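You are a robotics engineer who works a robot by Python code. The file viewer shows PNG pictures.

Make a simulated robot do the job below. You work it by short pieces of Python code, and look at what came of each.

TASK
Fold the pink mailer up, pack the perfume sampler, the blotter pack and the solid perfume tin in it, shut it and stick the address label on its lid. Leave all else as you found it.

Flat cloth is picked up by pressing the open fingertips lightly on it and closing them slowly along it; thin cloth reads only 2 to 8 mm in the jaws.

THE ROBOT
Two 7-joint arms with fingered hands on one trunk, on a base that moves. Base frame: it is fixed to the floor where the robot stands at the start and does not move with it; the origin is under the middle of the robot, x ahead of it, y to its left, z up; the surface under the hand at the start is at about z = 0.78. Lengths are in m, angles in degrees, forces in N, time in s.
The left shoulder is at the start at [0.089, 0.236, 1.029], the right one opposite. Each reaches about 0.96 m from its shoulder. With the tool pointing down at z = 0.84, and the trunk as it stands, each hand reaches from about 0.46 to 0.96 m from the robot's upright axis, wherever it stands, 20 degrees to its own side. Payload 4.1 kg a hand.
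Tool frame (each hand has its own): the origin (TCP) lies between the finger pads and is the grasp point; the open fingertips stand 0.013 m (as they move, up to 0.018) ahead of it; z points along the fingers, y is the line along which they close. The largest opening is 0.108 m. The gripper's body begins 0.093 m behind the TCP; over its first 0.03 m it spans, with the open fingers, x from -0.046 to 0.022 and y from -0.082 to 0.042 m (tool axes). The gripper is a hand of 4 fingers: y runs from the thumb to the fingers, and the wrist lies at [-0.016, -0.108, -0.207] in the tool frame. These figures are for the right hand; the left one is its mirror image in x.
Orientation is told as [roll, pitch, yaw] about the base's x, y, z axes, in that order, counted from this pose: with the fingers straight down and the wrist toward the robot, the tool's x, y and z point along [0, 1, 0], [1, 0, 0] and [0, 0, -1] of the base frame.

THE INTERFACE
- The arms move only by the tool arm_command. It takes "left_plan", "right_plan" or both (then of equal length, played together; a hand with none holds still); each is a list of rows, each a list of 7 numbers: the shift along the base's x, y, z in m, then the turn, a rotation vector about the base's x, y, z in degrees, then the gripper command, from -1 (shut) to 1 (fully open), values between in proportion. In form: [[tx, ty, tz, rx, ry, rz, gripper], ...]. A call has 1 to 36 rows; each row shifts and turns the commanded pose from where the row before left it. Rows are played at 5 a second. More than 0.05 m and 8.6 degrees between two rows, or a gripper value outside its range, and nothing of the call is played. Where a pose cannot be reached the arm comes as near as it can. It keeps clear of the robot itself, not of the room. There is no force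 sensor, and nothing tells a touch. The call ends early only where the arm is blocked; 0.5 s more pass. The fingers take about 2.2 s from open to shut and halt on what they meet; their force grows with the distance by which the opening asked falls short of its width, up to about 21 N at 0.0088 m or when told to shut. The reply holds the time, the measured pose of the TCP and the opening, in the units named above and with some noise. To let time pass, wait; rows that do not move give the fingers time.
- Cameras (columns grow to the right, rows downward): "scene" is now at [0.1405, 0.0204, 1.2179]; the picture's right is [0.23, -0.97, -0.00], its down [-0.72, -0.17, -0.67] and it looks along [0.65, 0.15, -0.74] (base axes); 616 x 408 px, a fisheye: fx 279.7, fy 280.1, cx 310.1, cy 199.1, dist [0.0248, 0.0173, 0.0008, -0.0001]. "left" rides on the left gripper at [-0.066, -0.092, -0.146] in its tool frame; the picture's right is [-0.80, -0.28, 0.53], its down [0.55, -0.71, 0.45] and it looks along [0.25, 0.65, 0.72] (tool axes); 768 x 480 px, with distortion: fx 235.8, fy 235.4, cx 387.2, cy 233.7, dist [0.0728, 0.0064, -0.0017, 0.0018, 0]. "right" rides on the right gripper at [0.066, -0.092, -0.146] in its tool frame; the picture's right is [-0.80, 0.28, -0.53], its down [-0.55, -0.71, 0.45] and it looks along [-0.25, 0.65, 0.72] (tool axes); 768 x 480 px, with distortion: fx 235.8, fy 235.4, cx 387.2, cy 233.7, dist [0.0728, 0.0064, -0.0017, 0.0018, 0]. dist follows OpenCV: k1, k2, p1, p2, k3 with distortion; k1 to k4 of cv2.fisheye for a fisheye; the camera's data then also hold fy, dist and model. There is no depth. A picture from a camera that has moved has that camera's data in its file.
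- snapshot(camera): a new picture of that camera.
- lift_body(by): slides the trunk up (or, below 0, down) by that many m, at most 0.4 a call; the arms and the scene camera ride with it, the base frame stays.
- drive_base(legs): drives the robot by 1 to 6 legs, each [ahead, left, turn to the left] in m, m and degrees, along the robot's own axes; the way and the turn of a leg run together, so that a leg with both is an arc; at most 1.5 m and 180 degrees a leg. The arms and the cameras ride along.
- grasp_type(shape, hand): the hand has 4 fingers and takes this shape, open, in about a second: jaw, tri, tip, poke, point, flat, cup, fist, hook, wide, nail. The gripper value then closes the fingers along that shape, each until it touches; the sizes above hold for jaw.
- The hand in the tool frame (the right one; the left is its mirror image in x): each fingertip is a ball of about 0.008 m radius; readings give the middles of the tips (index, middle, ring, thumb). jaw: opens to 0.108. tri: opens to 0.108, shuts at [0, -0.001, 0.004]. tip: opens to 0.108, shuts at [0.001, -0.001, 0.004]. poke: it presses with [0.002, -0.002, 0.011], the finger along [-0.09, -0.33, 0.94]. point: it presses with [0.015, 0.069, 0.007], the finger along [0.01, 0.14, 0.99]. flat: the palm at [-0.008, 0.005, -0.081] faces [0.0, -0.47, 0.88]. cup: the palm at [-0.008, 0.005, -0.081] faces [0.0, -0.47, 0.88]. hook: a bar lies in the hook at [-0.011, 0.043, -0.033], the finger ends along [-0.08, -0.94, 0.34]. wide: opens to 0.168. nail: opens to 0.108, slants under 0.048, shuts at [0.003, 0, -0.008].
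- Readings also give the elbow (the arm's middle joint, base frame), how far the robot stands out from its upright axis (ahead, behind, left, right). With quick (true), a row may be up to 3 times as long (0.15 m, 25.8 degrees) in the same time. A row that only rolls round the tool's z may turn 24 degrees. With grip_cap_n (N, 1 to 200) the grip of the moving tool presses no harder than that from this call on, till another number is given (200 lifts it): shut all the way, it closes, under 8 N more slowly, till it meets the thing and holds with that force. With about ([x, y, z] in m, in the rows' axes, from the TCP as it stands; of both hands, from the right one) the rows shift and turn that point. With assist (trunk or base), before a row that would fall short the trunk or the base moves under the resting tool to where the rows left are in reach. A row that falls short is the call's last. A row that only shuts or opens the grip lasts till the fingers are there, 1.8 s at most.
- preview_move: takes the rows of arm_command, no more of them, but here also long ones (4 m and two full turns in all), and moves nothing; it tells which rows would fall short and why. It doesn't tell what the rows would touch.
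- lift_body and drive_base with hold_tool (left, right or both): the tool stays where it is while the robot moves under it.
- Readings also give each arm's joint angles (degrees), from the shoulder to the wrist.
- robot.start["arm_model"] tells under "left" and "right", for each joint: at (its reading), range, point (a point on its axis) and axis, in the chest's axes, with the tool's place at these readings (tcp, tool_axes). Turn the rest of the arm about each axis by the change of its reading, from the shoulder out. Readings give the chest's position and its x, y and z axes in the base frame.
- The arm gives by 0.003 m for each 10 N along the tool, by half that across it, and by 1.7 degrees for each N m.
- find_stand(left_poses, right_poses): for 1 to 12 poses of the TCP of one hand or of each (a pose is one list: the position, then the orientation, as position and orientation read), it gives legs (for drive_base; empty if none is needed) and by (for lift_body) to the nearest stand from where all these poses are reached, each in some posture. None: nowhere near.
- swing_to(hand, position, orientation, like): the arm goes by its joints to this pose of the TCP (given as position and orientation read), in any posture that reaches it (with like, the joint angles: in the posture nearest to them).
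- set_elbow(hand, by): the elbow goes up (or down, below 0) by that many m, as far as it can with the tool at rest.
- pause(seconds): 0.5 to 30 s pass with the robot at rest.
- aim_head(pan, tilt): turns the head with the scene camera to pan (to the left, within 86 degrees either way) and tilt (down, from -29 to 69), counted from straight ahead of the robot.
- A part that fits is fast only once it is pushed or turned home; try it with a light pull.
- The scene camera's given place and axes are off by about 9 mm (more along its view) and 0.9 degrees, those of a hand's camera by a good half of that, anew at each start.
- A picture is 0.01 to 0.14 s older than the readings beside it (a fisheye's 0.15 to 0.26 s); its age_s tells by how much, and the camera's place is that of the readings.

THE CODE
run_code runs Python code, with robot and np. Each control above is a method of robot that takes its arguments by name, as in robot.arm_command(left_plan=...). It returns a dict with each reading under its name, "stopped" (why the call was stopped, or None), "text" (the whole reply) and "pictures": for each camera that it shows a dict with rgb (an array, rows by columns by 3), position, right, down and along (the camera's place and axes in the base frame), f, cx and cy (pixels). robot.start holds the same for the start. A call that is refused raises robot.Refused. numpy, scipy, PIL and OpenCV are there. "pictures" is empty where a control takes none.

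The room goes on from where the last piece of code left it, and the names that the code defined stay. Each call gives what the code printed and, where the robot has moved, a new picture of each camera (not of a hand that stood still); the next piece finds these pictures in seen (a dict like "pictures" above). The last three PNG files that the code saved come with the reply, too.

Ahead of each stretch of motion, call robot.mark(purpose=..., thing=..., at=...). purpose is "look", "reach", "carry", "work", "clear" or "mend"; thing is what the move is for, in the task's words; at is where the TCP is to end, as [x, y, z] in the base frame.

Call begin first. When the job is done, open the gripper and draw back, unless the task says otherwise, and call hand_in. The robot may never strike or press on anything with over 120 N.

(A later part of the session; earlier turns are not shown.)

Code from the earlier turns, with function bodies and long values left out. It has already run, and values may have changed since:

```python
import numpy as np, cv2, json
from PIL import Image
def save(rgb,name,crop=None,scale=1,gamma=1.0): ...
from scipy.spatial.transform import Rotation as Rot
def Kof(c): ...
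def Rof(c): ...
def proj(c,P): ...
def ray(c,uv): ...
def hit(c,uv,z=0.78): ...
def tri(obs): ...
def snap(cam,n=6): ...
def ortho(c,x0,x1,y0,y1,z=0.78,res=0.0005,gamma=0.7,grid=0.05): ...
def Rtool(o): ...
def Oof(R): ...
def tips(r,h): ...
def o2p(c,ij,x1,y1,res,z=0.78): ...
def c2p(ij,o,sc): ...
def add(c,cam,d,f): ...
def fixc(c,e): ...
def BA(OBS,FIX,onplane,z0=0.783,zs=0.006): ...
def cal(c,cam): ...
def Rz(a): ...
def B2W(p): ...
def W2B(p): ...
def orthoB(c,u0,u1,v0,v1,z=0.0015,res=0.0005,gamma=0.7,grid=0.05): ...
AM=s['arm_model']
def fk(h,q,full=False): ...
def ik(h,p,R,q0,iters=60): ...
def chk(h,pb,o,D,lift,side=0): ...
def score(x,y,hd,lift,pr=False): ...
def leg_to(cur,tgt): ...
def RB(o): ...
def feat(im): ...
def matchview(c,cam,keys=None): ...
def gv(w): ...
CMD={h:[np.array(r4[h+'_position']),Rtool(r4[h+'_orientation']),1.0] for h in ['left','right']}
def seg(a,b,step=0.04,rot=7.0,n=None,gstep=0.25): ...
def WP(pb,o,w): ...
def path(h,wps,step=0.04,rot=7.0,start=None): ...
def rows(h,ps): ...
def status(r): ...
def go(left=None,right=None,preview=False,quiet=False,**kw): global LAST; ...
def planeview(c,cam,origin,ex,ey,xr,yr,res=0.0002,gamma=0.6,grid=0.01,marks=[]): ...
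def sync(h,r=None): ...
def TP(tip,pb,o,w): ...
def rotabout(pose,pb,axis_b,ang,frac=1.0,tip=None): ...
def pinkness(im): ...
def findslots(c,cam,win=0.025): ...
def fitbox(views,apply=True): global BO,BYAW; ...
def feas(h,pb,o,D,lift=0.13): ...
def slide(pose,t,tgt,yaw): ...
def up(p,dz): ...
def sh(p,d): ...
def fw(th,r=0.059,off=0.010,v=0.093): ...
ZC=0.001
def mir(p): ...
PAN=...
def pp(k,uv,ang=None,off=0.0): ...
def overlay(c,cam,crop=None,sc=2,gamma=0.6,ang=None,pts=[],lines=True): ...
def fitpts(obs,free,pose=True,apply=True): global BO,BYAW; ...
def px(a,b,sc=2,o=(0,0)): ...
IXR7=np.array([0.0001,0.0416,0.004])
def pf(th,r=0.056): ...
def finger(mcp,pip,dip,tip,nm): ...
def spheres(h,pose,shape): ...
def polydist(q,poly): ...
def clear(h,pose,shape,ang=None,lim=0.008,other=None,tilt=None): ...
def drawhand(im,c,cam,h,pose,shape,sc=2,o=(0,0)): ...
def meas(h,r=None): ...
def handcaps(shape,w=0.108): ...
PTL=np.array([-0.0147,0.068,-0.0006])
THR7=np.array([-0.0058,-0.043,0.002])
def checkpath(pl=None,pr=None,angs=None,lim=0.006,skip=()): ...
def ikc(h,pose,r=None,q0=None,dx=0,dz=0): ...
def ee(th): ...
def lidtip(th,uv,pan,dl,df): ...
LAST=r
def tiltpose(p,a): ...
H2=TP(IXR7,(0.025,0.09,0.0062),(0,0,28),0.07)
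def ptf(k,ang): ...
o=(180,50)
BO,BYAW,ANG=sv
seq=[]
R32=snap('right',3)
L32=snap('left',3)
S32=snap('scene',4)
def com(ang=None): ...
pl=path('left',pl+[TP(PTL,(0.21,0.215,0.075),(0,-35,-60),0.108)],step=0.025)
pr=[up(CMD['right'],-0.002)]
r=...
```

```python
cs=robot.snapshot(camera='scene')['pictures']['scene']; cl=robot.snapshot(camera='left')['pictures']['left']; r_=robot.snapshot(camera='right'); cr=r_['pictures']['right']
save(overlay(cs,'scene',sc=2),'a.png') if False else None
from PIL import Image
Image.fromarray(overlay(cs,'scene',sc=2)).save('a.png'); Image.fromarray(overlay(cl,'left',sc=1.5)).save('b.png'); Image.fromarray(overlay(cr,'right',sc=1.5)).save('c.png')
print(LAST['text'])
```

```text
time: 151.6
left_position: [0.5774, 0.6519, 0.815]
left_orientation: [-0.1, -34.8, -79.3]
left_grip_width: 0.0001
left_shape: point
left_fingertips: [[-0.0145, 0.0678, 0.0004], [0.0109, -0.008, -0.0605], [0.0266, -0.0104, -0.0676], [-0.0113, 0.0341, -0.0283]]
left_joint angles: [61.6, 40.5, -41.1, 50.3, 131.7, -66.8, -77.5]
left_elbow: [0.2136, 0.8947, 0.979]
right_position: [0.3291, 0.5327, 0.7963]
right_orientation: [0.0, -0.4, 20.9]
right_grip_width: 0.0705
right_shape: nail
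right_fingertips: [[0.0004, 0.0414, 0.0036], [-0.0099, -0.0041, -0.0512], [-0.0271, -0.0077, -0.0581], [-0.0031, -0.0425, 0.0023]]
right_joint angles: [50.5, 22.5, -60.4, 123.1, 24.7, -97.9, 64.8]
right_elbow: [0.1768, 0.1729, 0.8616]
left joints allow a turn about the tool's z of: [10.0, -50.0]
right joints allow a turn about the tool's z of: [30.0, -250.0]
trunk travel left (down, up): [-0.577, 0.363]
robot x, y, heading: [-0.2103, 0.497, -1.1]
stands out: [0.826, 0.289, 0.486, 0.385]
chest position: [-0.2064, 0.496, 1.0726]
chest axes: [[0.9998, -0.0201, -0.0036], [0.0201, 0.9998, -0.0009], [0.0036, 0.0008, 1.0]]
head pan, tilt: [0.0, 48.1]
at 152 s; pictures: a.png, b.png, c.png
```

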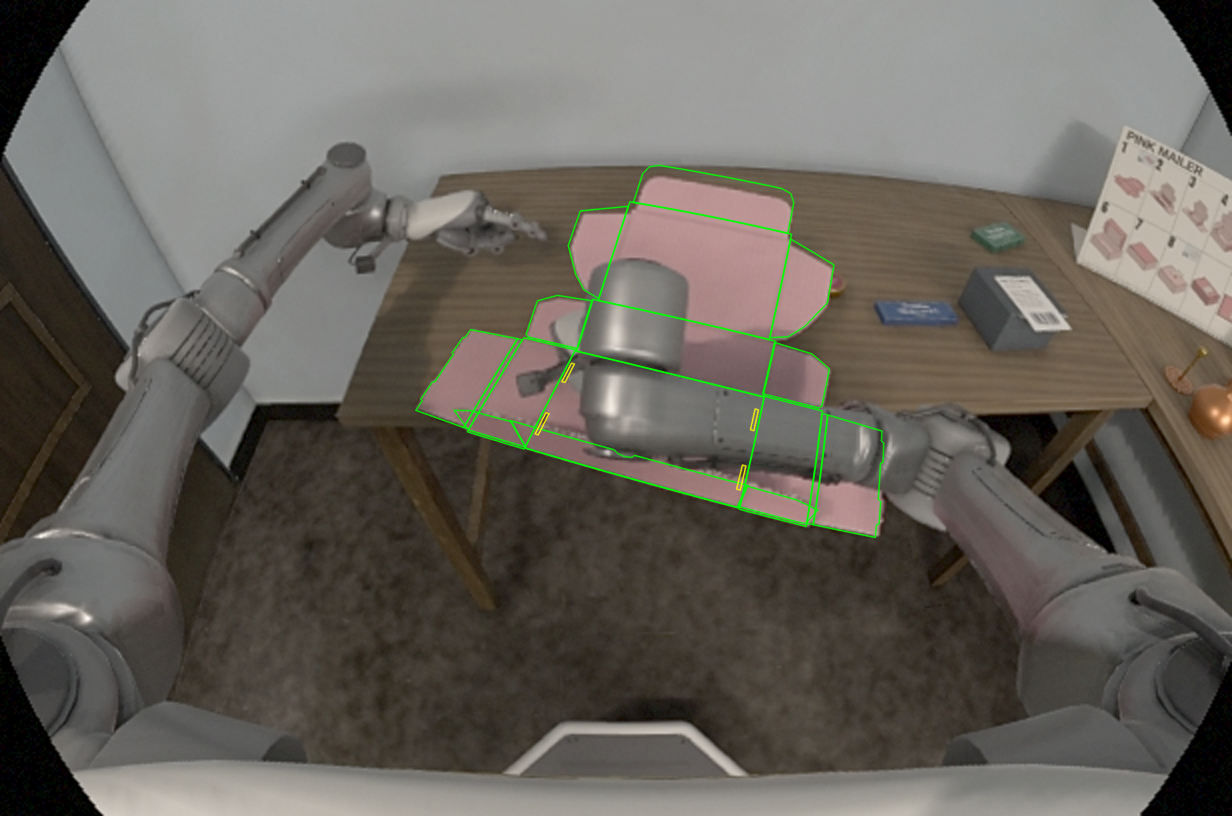

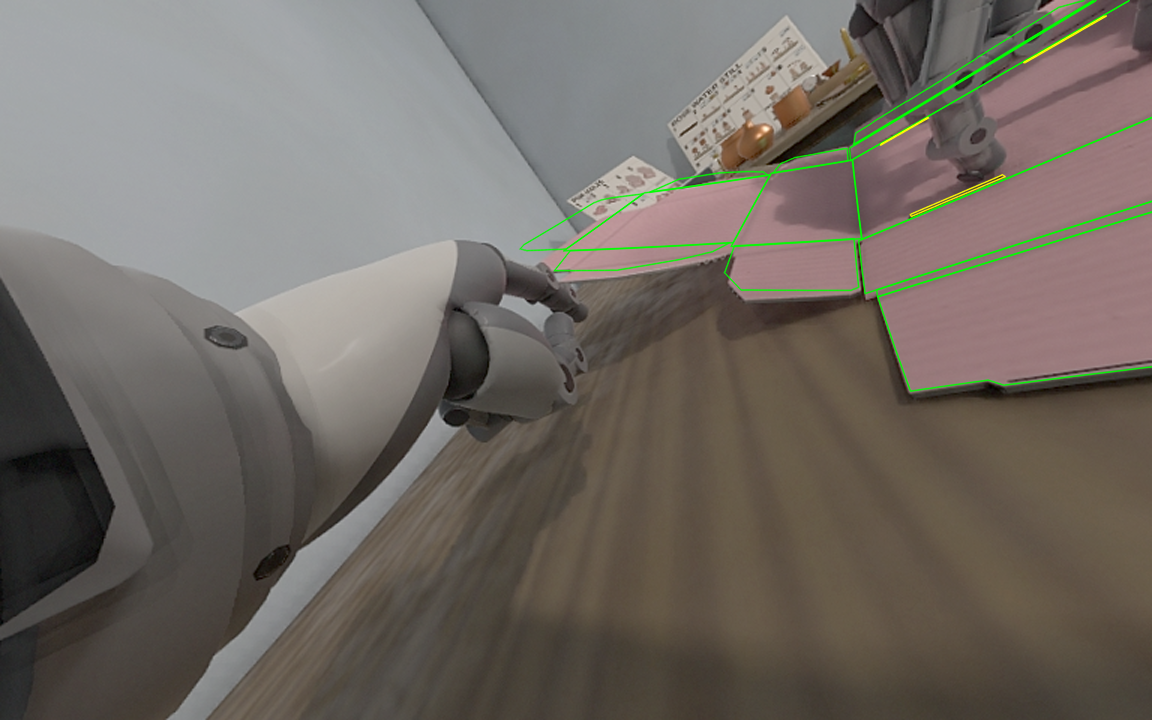

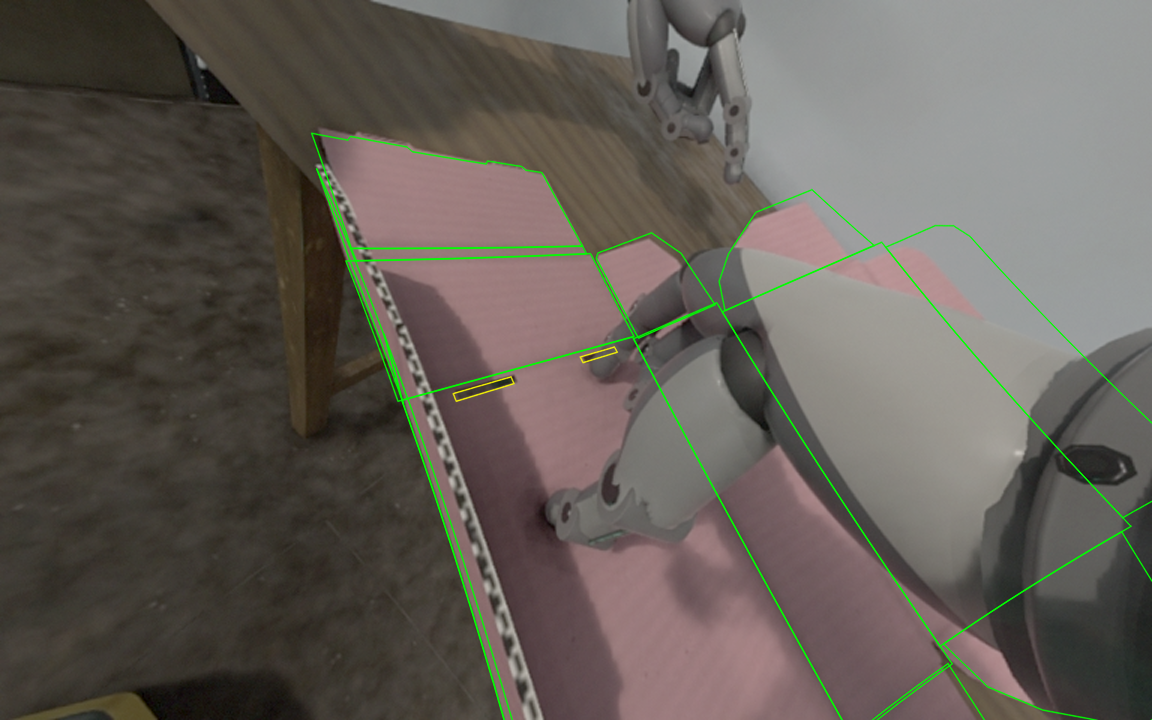

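```python
print(np.array(AM['left']['range']).T, np.array(AM['right']['range']).T)
def iks(h,poses,stand,q0=None,z=1.0726):
    A=Rz(stand[2]); c=np.array([stand[0],stand[1],z])+A@[0.004,-0.001,0]; q=q0 if q0 is not None else LAST[h+'_joint angles']; out=[]
    rg=np.array(AM[h]['range'])
    for p in poses:
        q,e,pts=ik(h,A.T@(p[0]-c),A.T@p[1],q,40); out.append((q.round(0).astype(int),round(e*1000,1),int(np.min(np.minimum(q-rg[:,0],rg[:,1]-q))),(c+A@pts[3]).round(2)))
    return out
class boxat:
    def __init__(s,o,y): s.n=(np.array([o[0],o[1],0.78]),y)
    def __enter__(s):
        global BO,BYAW; s.o=(BO,BYAW); BO,BYAW=s.n
    def __exit__(s,*a):
        global BO,BYAW; BO,BYAW=s.o
print(BO)
def kw(th,r,v,off=0.0088):
    t=np.radians(th); return (0.0765+r*np.cos(t)+off*np.sin(t),v,0.001+r*np.sin(t)-off*np.cos(t))
MID7=(IXR7+THR7)/2
with boxat((0.385,0.48),0):
    PL=[TP(PTL,(0.175,0.19,0.033),(0,-40,-90),.108),TP(PTL,kw(25,.1,.135),(0,-40,-90),.108),TP(PTL,kw(60,.095,.125),(0,-35,-95),.108),TP(PTL,kw(85,.06,.1),(0,-30,-100),.108),TP(PTL,kw(122,.06,.095),(0,-20,-95),.108),TP(PTL,kw(150,.06,.095),(0,-10,-85),.108)]
    PR=[TP(MID7,(0.06,0.0,0.012),(-25,0,90),.07),TP(MID7,(-0.01,0.06,0.01),(-40,0,90),.07),TP(MID7,(-0.12,0.066,0.035),(-68,0,90),.07)]
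for st in [(-0.21,0.497,-1),(-0.13,0.5,0),(-0.18,0.55,-15),(-0.17,0.62,-25),(-0.14,0.62,-25),(-0.14,0.70,-35),(-0.14,0.55,-25)]:
    print(st)
    for o in iks('left',PL,st): print('  L',o)
    for o in iks('right',PR,st): print('  R',o)
```

```text
[[ -66.  -23. -147.    2. -164. -115. -172.]
 [ 170.  147.  147.  144.  164.  115.  172.]] [[ -66.  -23. -147.    2. -164. -115. -172.]
 [ 170.  147.  147.  144.  164.  115.  172.]]
[0.3049 0.4596 0.78  ]
(-0.21, 0.497, -1)
  L (array([ 63,  28,   8,  22,  90, -99, -95]), np.float64(36.6), 16, array([0.25, 0.83, 1.01]))
  L (array([ 63,  24,   7,  24,  90, -97, -92]), np.float64(24.1), 18, array([0.25, 0.8 , 1.01]))
  L (array([ 60,  28,  -8,  40, 102, -97, -81]), np.float64(0.0), 17, array([0.23, 0.83, 0.95]))
  L (array([ 55,  32, -20,  56, 110, -92, -75]), np.float64(0.0), 22, array([0.21, 0.86, 0.93]))
  L (array([ 49,  41, -27,  83, 107, -80, -58]), np.float64(0.0), 34, array([0.17, 0.93, 0.92]))
  L (array([ 46,  50, -35, 101,  97, -69, -38]), np.float64(0.0), 42, array([0.14, 0.97, 0.93]))
  R (array([ 64,  43, -70, 110,  60, -47, -16]), np.float64(0.0), 34, array([0.2 , 0.07, 0.99]))
  R (array([ 55,  36, -72, 122,  23, -57,  -1]), np.float64(0.0), 22, array([0.18, 0.1 , 0.91]))
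  R (array([ 36,  28, -81, 133, -26, -69,  -8]), np.float64(0.0), 11, array([0.09, 0.12, 0.8 ]))
(-0.13, 0.5, 0)
  L (array([ 49,  36, -16,  50, 119, -90, -84]), np.float64(0.0), 24, array([0.25, 0.91, 0.91]))
  L (array([ 46,  31, -12,  60, 113, -86, -77]), np.float64(0.0), 29, array([0.24, 0.89, 0.88]))
  L (array([ 45,  36, -16,  75, 114, -86, -67]), np.float64(0.0), 29, array([0.23, 0.92, 0.89]))
  L (array([ 43,  38, -22,  83, 114, -84, -64]), np.float64(0.0), 31, array([0.23, 0.93, 0.89]))
  L (array([ 40,  47, -27, 103, 107, -74, -50]), np.float64(0.0), 40, array([0.2 , 0.98, 0.9 ]))
  L (array([ 40,  55, -35, 118,  94, -65, -29]), np.float64(0.0), 25, array([0.17, 1.01, 0.93]))
  R (array([ 59,  48, -70, 125,  48, -51,  -4]), np.float64(0.0), 18, array([0.26, 0.05, 0.97]))
  R (array([ 51,  37, -77, 134,  14, -66,   6]), np.float64(0.0), 10, array([0.25, 0.1 , 0.89]))
  R (array([ 27,  24, -88, 140, -36, -78, -14]), np.float64(0.0), 4, array([0.13, 0.15, 0.75]))
(-0.18, 0.55, -15)
  L (array([ 38,  46,  -7,  56, 120, -86, -81]), np.float64(0.0), 28, array([0.25, 0.94, 0.9 ]))
  L (array([ 36,  40,  -2,  64, 112, -83, -74]), np.float64(0.0), 31, array([0.24, 0.91, 0.87]))
  L (array([ 35,  44,  -4,  78, 113, -84, -64]), np.float64(0.0), 31, array([0.24, 0.94, 0.88]))
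  L (array([ 34,  46, -10,  86, 112, -82, -62]), np.float64(0.0), 33, array([0.23, 0.94, 0.88]))
  L (array([ 29,  54, -15, 105, 105, -72, -47]), np.float64(0.0), 39, array([0.21, 0.99, 0.9 ]))
  L (array([ 27,  62, -22, 120,  91, -63, -26]), np.float64(0.0), 24, array([0.19, 1.03, 0.93]))
  R (array([ 71,  34, -74, 105,  68, -44, -25]), np.float64(0.0), 38, array([0.16, 0.1 , 1.  ]))
  R (array([ 59,  29, -76, 120,  28, -52,  -8]), np.float64(0.0), 23, array([0.14, 0.11, 0.92]))
  R (array([ 38,  26, -85, 134, -21, -61, -13]), np.float64(0.0), 10, array([0.04, 0.12, 0.8 ]))
(-0.17, 0.62, -25)
  L (array([ 21,  52,   1,  75, 122, -75, -74]), np.float64(0.0), 39, array([0.25, 1.01, 0.87]))
  L (array([ 22,  44,   5,  81, 111, -75, -66]), np.float64(0.0), 40, array([0.25, 0.97, 0.84]))
  L (array([ 22,  47,   4,  92, 110, -77, -57]), np.float64(0.0), 38, array([0.26, 0.98, 0.85]))
  L (array([ 22,  49,  -1,  98, 109, -76, -54]), np.float64(0.0), 39, array([0.26, 0.99, 0.86]))
  L (array([ 18,  57,  -7, 114, 100, -67, -38]), np.float64(0.0), 29, array([0.24, 1.03, 0.88]))
  L (array([ 16,  64, -15, 128,  83, -61, -15]), np.float64(0.0), 16, array([0.24, 1.06, 0.92]))
  R (array([ 75,  30, -75,  99,  81, -43, -41]), np.float64(0.0), 44, array([0.11, 0.14, 1.02]))
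  R (array([ 62,  28, -76, 118,  38, -46, -19]), np.float64(0.0), 25, array([0.08, 0.14, 0.93]))
  R (array([ 38,  31, -82, 135, -13, -49, -19]), np.float64(0.0), 9, array([-0.04,  0.14,  0.81]))
(-0.14, 0.62, -25)
  L (array([ 16,  53,   2,  83, 123, -72, -71]), np.float64(0.0), 41, array([0.26, 1.03, 0.86]))
  L (array([ 17,  44,   6,  89, 111, -72, -64]), np.float64(0.0), 42, array([0.26, 0.98, 0.83]))
  L (array([ 18,  48,   6,  99, 110, -74, -54]), np.float64(0.0), 40, array([0.27, 1.  , 0.84]))
  L (array([ 18,  49,   0, 105, 108, -74, -52]), np.float64(0.0), 39, array([0.27, 1.  , 0.85]))
  L (array([ 14,  58,  -6, 120,  98, -65, -35]), np.float64(0.0), 23, array([0.26, 1.05, 0.88]))
  L (array([ 13,  65, -14, 133,  80, -60, -11]), np.float64(0.0), 10, array([0.25, 1.07, 0.92]))
  R (array([ 74,  33, -76, 106,  76, -42, -35]), np.float64(0.0), 37, array([0.13, 0.13, 1.02]))
  R (array([ 60,  30, -77, 123,  34, -48, -16]), np.float64(0.0), 20, array([0.1 , 0.13, 0.92]))
  R (array([ 37,  32, -86, 138, -18, -52, -18]), np.float64(0.0), 5, array([-0.02,  0.13,  0.81]))
(-0.14, 0.7, -35)
  L (array([  4,  55,   9,  93, 122, -62, -68]), np.float64(0.0), 41, array([0.28, 1.08, 0.86]))
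  L (array([  8,  46,  11,  97, 109, -64, -59]), np.float64(0.0), 47, array([0.28, 1.03, 0.82]))
  L (array([  9,  49,  11, 106, 106, -68, -48]), np.float64(0.0), 37, array([0.29, 1.04, 0.84]))
  L (array([ 10,  50,   5, 111, 103, -68, -45]), np.float64(0.0), 32, array([0.3 , 1.04, 0.84]))
  L (array([  7,  58,  -1, 126,  91, -61, -26]), np.float64(0.0), 18, array([0.3 , 1.08, 0.88]))
  L (array([  7,  65, -10, 137,  70, -59,   0]), np.float64(0.0), 7, array([0.3 , 1.1 , 0.91]))
  R (array([ 76,  26, -73,  95,  92, -47, -57]), np.float64(0.0), 49, array([0.07, 0.2 , 1.02]))
  R (array([ 64,  30, -76, 118,  50, -41, -32]), np.float64(0.0), 25, array([0.02, 0.18, 0.95]))
  R (array([ 38,  37, -79, 136,  -1, -37, -30]), np.float64(0.0), 7, array([-0.12,  0.17,  0.83]))
(-0.14, 0.55, -25)
  L (array([ 13,  55,   8,  77, 126, -80, -76]), np.float64(0.0), 35, array([0.25, 0.97, 0.87]))
  L (array([ 14,  47,  12,  84, 115, -79, -68]), np.float64(0.0), 35, array([0.25, 0.94, 0.83]))
  L (array([ 13,  51,  12,  95, 116, -80, -59]), np.float64(0.0), 34, array([0.25, 0.96, 0.85]))
  L (array([ 12,  53,   7, 102, 114, -79, -57]), np.float64(0.0), 36, array([0.25, 0.97, 0.86]))
  L (array([  6,  61,   4, 118, 106, -69, -43]), np.float64(0.0), 25, array([0.22, 1.01, 0.89]))
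  L (array([  1,  69,  -1, 132,  91, -60, -22]), np.float64(0.0), 11, array([0.21, 1.05, 0.94]))
  R (array([ 75,  25, -78, 105,  69, -43, -26]), np.float64(0.0), 39, array([0.16, 0.1 , 1.01]))
  R (array([ 62,  20, -80, 119,  29, -52,  -9]), np.float64(0.0), 24, array([0.13, 0.11, 0.92]))
  R (array([ 40,  20, -91, 133, -21, -60, -14]), np.float64(0.0), 10, array([0.03, 0.12, 0.8 ]))
at 152 s; pictures: none, as the robot has not moved
```

```python
robot.mark(purpose='reach',thing='pink mailer back wall',at=[0.627,0.651,0.815])
r=robot.drive_base(legs=[[0.05,0,0]],hold_tool='right'); LAST=r; print(r['text'][:300]); status(r); print(r['robot x, y, heading'], r['chest position'])
```

```text
time: 154.8
left_position: [0.6269, 0.65, 0.8155]
left_orientation: [0.0, -34.8, -79.3]
left_grip_width: 0.0001
left_shape: point
left_fingertips: [[-0.0145, 0.0678, 0.0004], [0.0109, -0.008, -0.0605], [0.0266, -0.0104, -0.0676], [-0.0113, 0.0341, -0.0283]]
left_joint angles: [61.7, 40.5, -41.1, 50.
left B [0.2412 0.286  0.0355] o [  0.  -34.8 -60. ] err mm [46.2 15.7 -0. ] deg 0.2 w 0.0001 
    idx [0.2566 0.2303 0.0739] th [0.2373 0.2701 0.0782] tool [-0.0145, 0.0678, 0.0004] [-0.0113, 0.0341, -0.0283] q [ 62  40 -41  50 132 -67 -78]
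right B [-0.0039  0.0769  0.0146] o [ 0.  -0.4 40.4] err mm [-1.6  3.4  6.3] deg 0.5 w 0.0698 
    idx [0.0279 0.1045 0.0119] th [-0.0333  0.0471  0.0123] tool [0.0004, 0.042, 0.003] [-0.0037, -0.0418, 0.002] q [  48   21  -63  130   21 -104   68]
[-0.16, 0.4939, -1.2] [-0.1562, 0.4954, 1.0719]
at 155 s; pictures: scene, left
```

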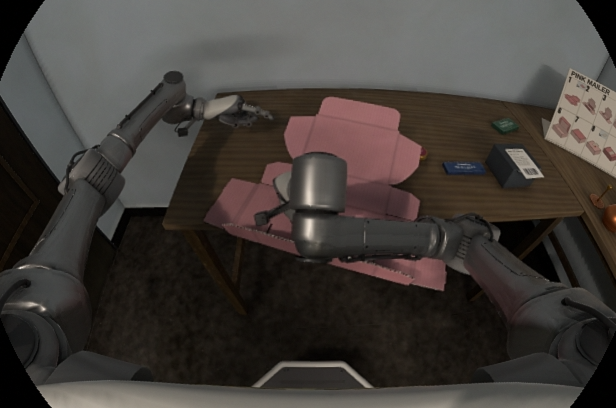

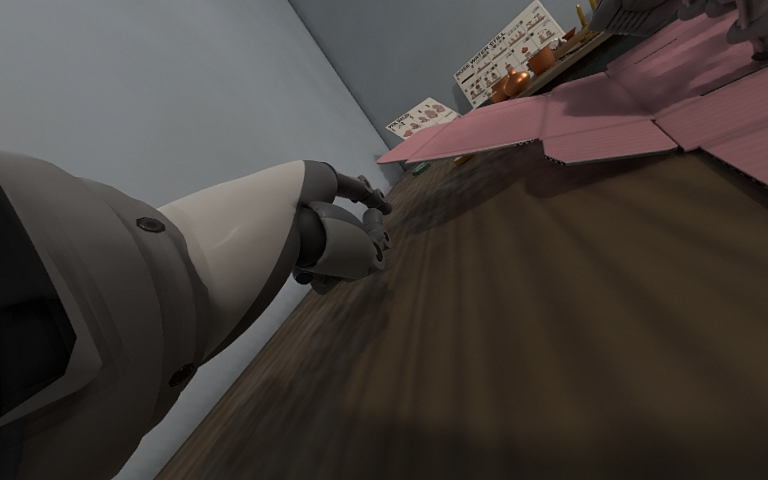

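```python
sync('left')
ANG.update(K=25,lid=-2,tilt=0.0)
with boxat((0.38,0.43),0): L0=TP(PTL,(0.175,0.24,0.04),(0,-38,-88),.108)
R1=up(CMD['right'],0.024)
R2=TP(MID7,(0.062,-0.058,0.021),(-25,0,90),.07)
pr=path('right',[R1+[dict(n=3)],up(R2,0.008),R2+[dict(n=1)]]); pl=path('left',[L0+[dict(n=10)]])
checkpath(pl,pr)
print(W2B(R2[0]+R2[1]@IXR7),W2B(R2[0]+R2[1]@THR7))
go(pl,pr,preview=True);
```

```text
0 L {} R {'base:t2': 2, 'base:i3': 3, 'TABLE:i3': 5}
[ 0.0597 -0.0157  0.0188] [ 0.0643 -0.1003  0.0232]
12 rows; every row is in reach
left fingertips at the last pose, as now bent (base frame): [[0.555, 0.67, 0.819], [0.577, 0.768, 0.821], [0.593, 0.775, 0.825], [0.557, 0.715, 0.821]]
right fingertips at the last pose, as now bent (base frame): [[0.356, 0.429, 0.806], [0.328, 0.39, 0.859], [0.338, 0.383, 0.874], [0.332, 0.349, 0.809]]
at 155 s; pictures: scene
```

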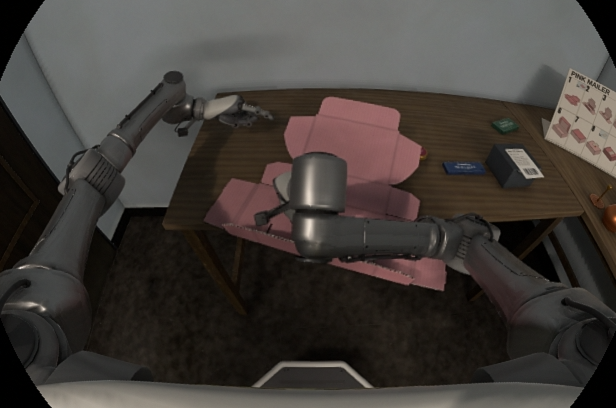

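```python
sync('right')
R1=up(CMD['right'],0.018)
pr=path('right',[R1+[dict(n=3)],up(R2,0.008),R2+[dict(n=1)]]); pl=path('left',[L0+[dict(n=10)]])
robot.mark(purpose='mend',thing='pink mailer (push it back on the table)',at=R2[0].tolist())
r=go(pl,pr)
cs=snap('scene',3); cr=snap('right',3)
Image.fromarray(overlay(cs,'scene',sc=2)).save('a.png'); Image.fromarray(overlay(cr,'right',sc=1.5)).save('c.png')
```

```text
left B [ 0.1623  0.3364 -0.0031] o [ -0.1 -38.  -68.3] err mm [ 1.1  0.3 -0.8] deg 0.3 w 0.0001 
    idx [0.1686 0.2811 0.0383] th [0.1553 0.3234 0.0402] tool [-0.0145, 0.0678, 0.0004] [-0.0113, 0.0341, -0.0283] q [ 55  43 -35  46 135 -83 -88]
right B [ 0.06   -0.0579  0.0212] o [-25.1  -0.2  90.1] err mm [ 1.8 -0.6 -1.3] deg 0.2 w 0.0699 
    idx [ 0.0606 -0.0158  0.0192] th [ 0.0646 -0.1012  0.0207] tool [0.0003, 0.0421, 0.0022] [-0.004, -0.0433, 0.0023] q [ 46  56 -64 143  30 -67  16]
at 158 s; pictures: scene, right, left, a.png, c.png
```

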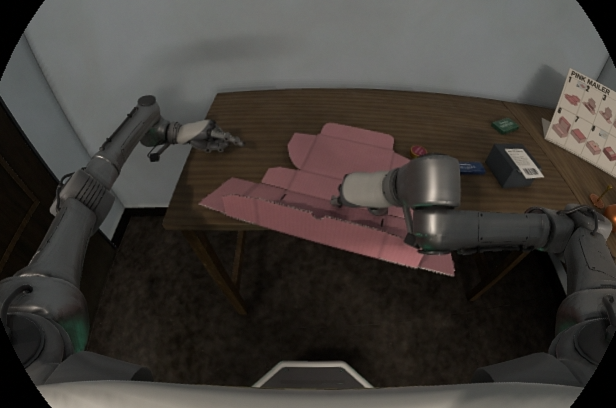

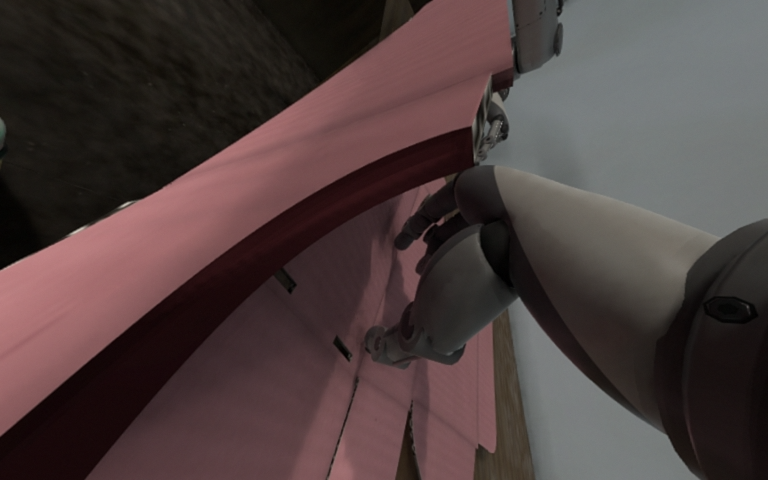

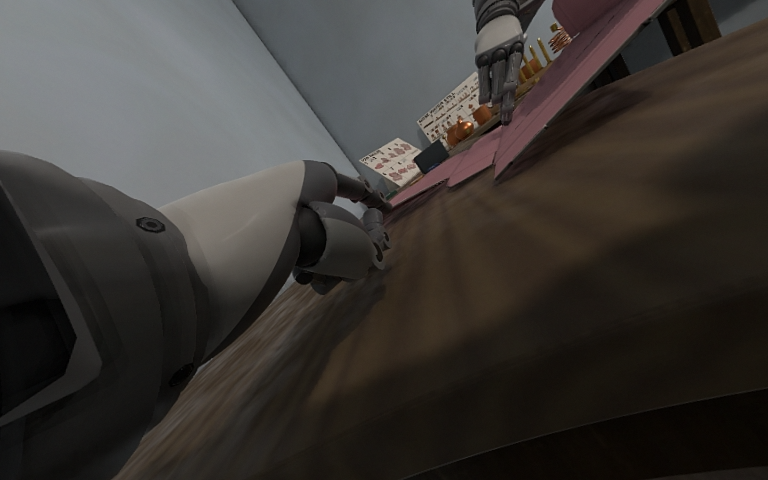

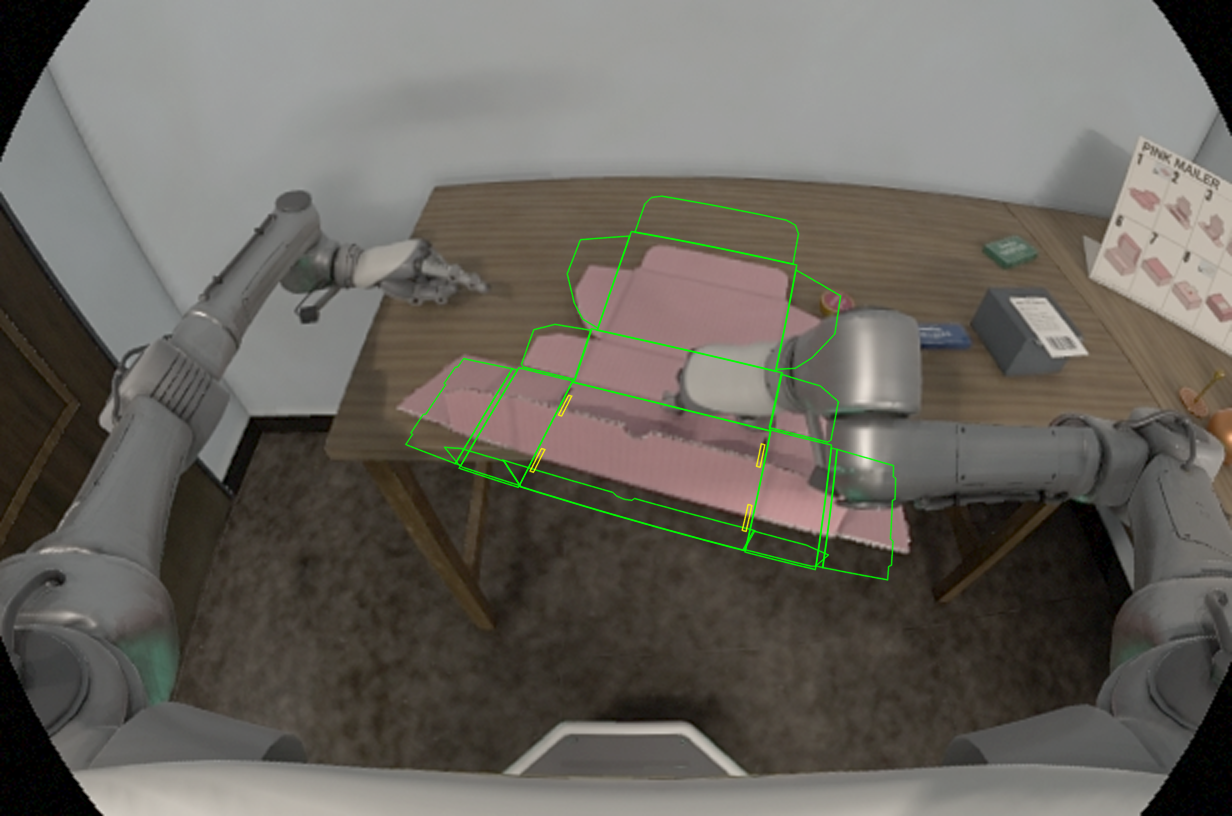

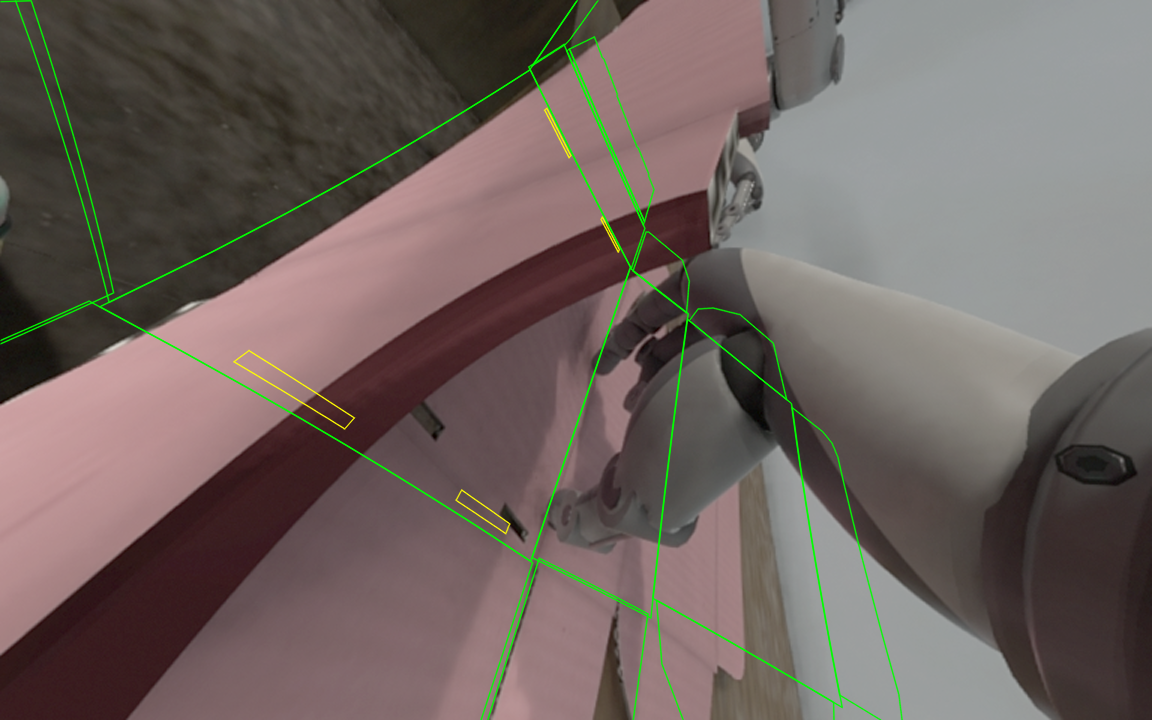

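```python
_ptf0=ptf
def ptf(k,ang):
    par,hp,ax,_=PAN[k]
    if par is None:
        t=ang.get('rock',0.0)
        if t==0: return np.eye(3),np.zeros(3)
        Q=Rot.from_rotvec(np.array([0,1.,0])*t,degrees=True).as_matrix(); c=np.array([0.0765,0,0.]); return Q,c-Q@c
    R,t=ptf(par,ang); Q=Rot.from_rotvec(np.array(ax,float)*ang[k],degrees=True).as_matrix(); c=np.array([*hp,ZC])
    return R@Q,R@(c-Q@c)+t
ANG['rock']=20.0
obs=[(cs,'scene','iL',(-0.071,0.2675),px(398,406)),(cs,'scene','iR',(-0.071,-0.2675),px(909,551)),(cs,'scene','iL',(0.071,0.2675),px(462,357)),(cs,'scene','F',(-0.137,0),px(637,436)),(cs,'scene','fL',(0.267,0.1715),px(588,266)),(cs,'scene','T',(0.2965,0.105),px(640,268)),(cs,'scene','T',(0.2965,-0.105),px(788,298))]
fitpts(obs,['rock','K','F'])
print(BO,BYAW,ANG)
Image.fromarray(overlay(cs,'scene',crop=(170,90,500,310),sc=4)).save('a.png'); Image.fromarray(overlay(cr,'right',sc=1.5)).save('c.png')
print(clear('right',meas('right'),'nail',lim=0.02))
```

```text
shift mm [-2.1 -0.4] turn -0.5 {'rock': np.float64(21.3), 'K': np.float64(28.0), 'F': np.float64(77.9)} res [-0.8  0.6  0.5 -0.   1.3 -0.2 -0.6 -0.3  0.5  0.8  0.1 -1.  -0.7  0.1]
[0.3028 0.4592 0.78  ] -19.803165338974296 {'base': 0.0, 'F': np.float64(77.94618347800365), 'K': np.float64(28.01359191373318), 'lid': -2, 'T': 0.0, 'eFL': 0.0, 'eKL': 0.0, 'oL': 0.0, 'sL': 0.0, 'iL': 0.0, 'fL': 5, 'eFR': 0.0, 'eKR': 0.0, 'oR': 0.0, 'sR': 0.0, 'iR': 0.0, 'fR': 0.0, 'tilt': 0.0, 'rock': np.float64(21.274891867670114)}
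{'eFR:cam': -12, 'base:i3': 2, 'base:t2': 5, 'base:i2': 10, 'TABLE:i3': 10, 'K:t2': 11, 'TABLE:t2': 11, 'K:i3': 13, 'oR:t2': 15, 'base:t1': 16, 'F:cam': 17, 'eKR:t2': 19, 'oR:t1': 20}
at 158 s; pictures: a.png, c.png
```

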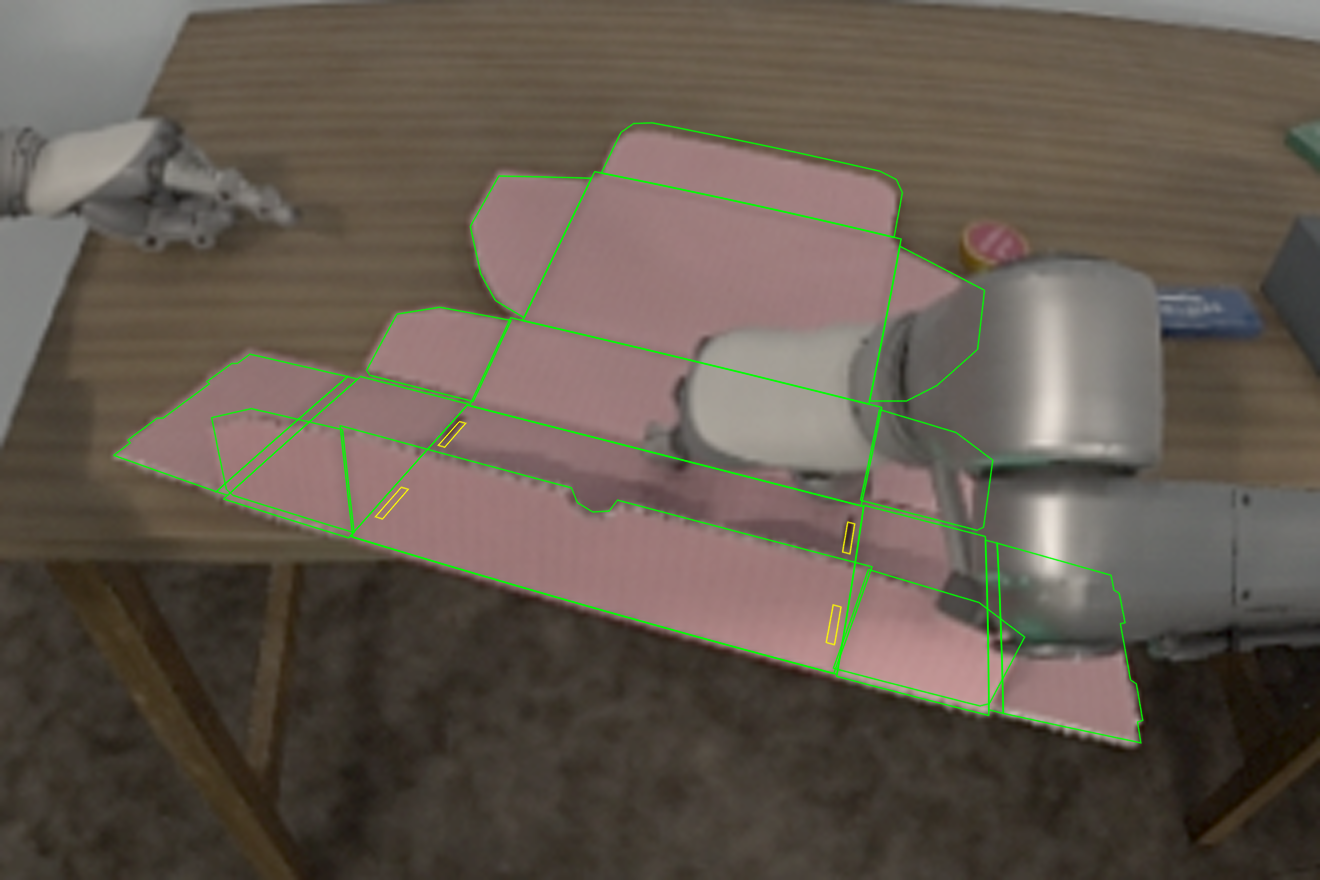

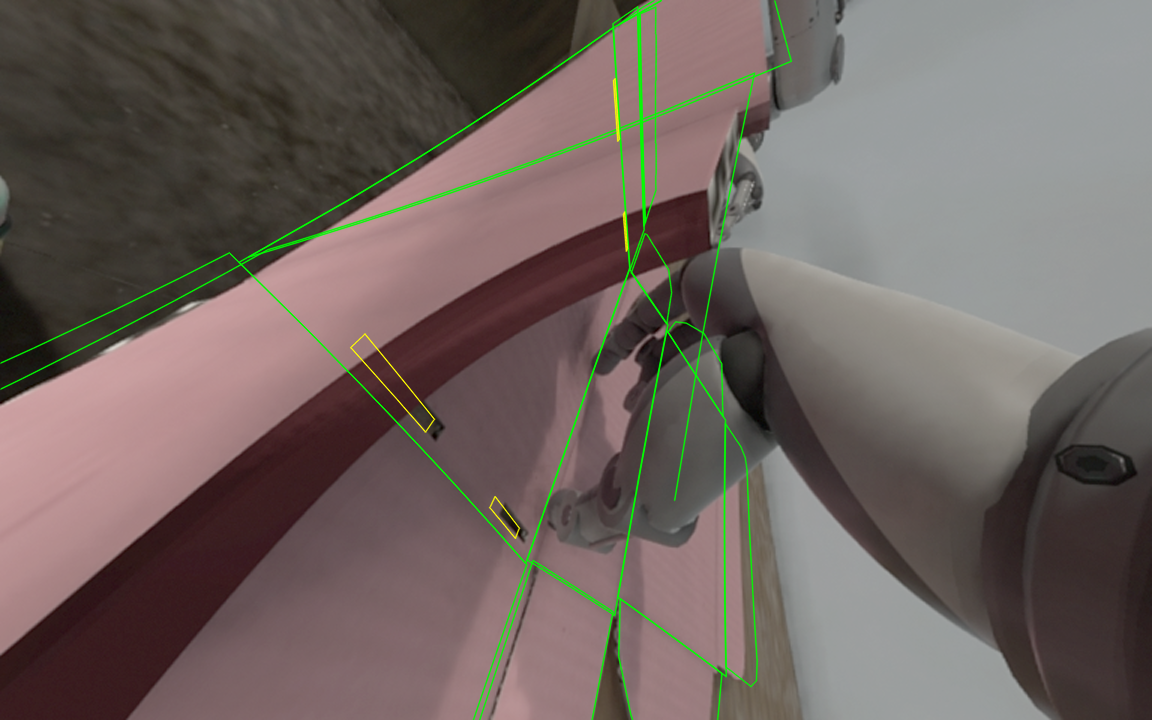

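```python
A1=TP(MID7,(0.06,-0.045,0.058),(-17,0,89),.07)
A2=TP(MID7,(0.052,-0.01,0.04),(0,0,87),.07)
A3=TP(MID7,(0.056,-0.005,0.0105),(0,0,87),.07)
A4=TP(MID7,(0.076,-0.005,0.009),(0,0,87),.07)
pr=path('right',[A1+[dict(n=2)],A2+[dict(n=3)],A3+[dict(n=4)],A4+[dict(n=2)]])
checkpath(None,pr[:5])
TG=np.array([0.38,0.44,0.78])
pr+= [slide(A4,t,TG,0.0) for t in np.r_[0.04,np.linspace(0.12,0.96,8),1]]
go(None,pr,preview=True);
```

```text
21 rows; every row is in reach
right fingertips at the last pose, as now bent (base frame): [[0.457, 0.478, 0.788], [0.464, 0.431, 0.842], [0.481, 0.426, 0.85], [0.456, 0.392, 0.79]]
at 158 s; pictures: scene
```

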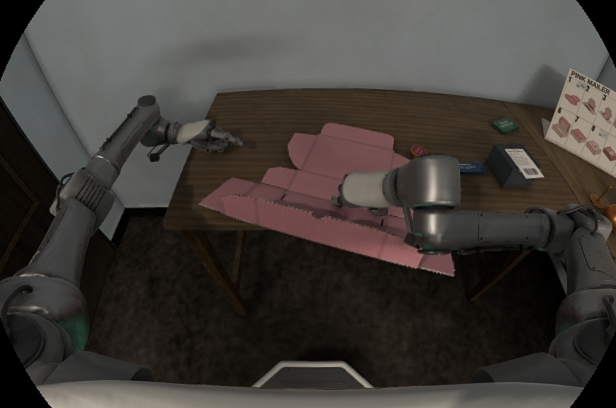

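```python
robot.mark(purpose='mend',thing='pink mailer (push it back on the table)',at=pr[-1][0].tolist())
r=go(None,pr)
BO=TG.copy(); BYAW=0.0; ANG.update(rock=0.0,K=25)
status(r)
cs=snap('scene',3); cr=snap('right',3); cl=snap('left',3)
Image.fromarray(overlay(cs,'scene',crop=(170,60,500,290),sc=4)).save('a.png'); Image.fromarray(overlay(cr,'right',sc=1.5)).save('c.png'); Image.fromarray(overlay(cl,'left',crop=(250,0,768,330),sc=2.4)).save('b.png')
```

```text
left B [ 0.1605  0.339  -0.0029] o [ -0.1 -38.  -67.8] err mm [ 0.8  0.4 -0.6] deg 0.3 w 0.0001 
    idx [0.1674 0.2839 0.0385] th [0.1537 0.326  0.0404] tool [-0.0145, 0.0678, 0.0004] [-0.0113, 0.0341, -0.0283] q [ 55  43 -35  46 135 -83 -88]
right B [0.1506 0.0279 0.014 ] o [  0.1   0.  106.8] err mm [ 1.3 -1.1  2. ] deg 0.1 w 0.0689 
    idx [0.1384 0.0698 0.011 ] th [ 0.1665 -0.0122  0.0136] tool [-0.0004, 0.0437, 0.003] [-0.0036, -0.043, 0.0004] q [ 63  45 -59 104  91 -62 -24]
left B [ 0.1887  0.2838 -0.0029] o [ -0.1 -38.  -87.6] err mm [ 0.9  0.1 -0.6] deg 0.3 w 0.0001 
    idx [0.1765 0.2296 0.0385] th [0.1779 0.2739 0.0404] tool [-0.0145, 0.0678, 0.0004] [-0.0113, 0.0341, -0.0283] q [ 55  43 -35  46 135 -83 -88]
right B [ 0.074  -0.0056  0.014 ] o [ 0.1  0.  87. ] err mm [ 0.8 -1.4  2. ] deg 0.1 w 0.0689 
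    idx [0.0767 0.038  0.011 ] th [ 0.0753 -0.0487  0.0136] tool [-0.0004, 0.0437, 0.003] [-0.0036, -0.043, 0.0004] q [ 63  45 -59 104  91 -62 -24]
at 163 s; pictures: scene, right, a.png, c.png, b.png
```

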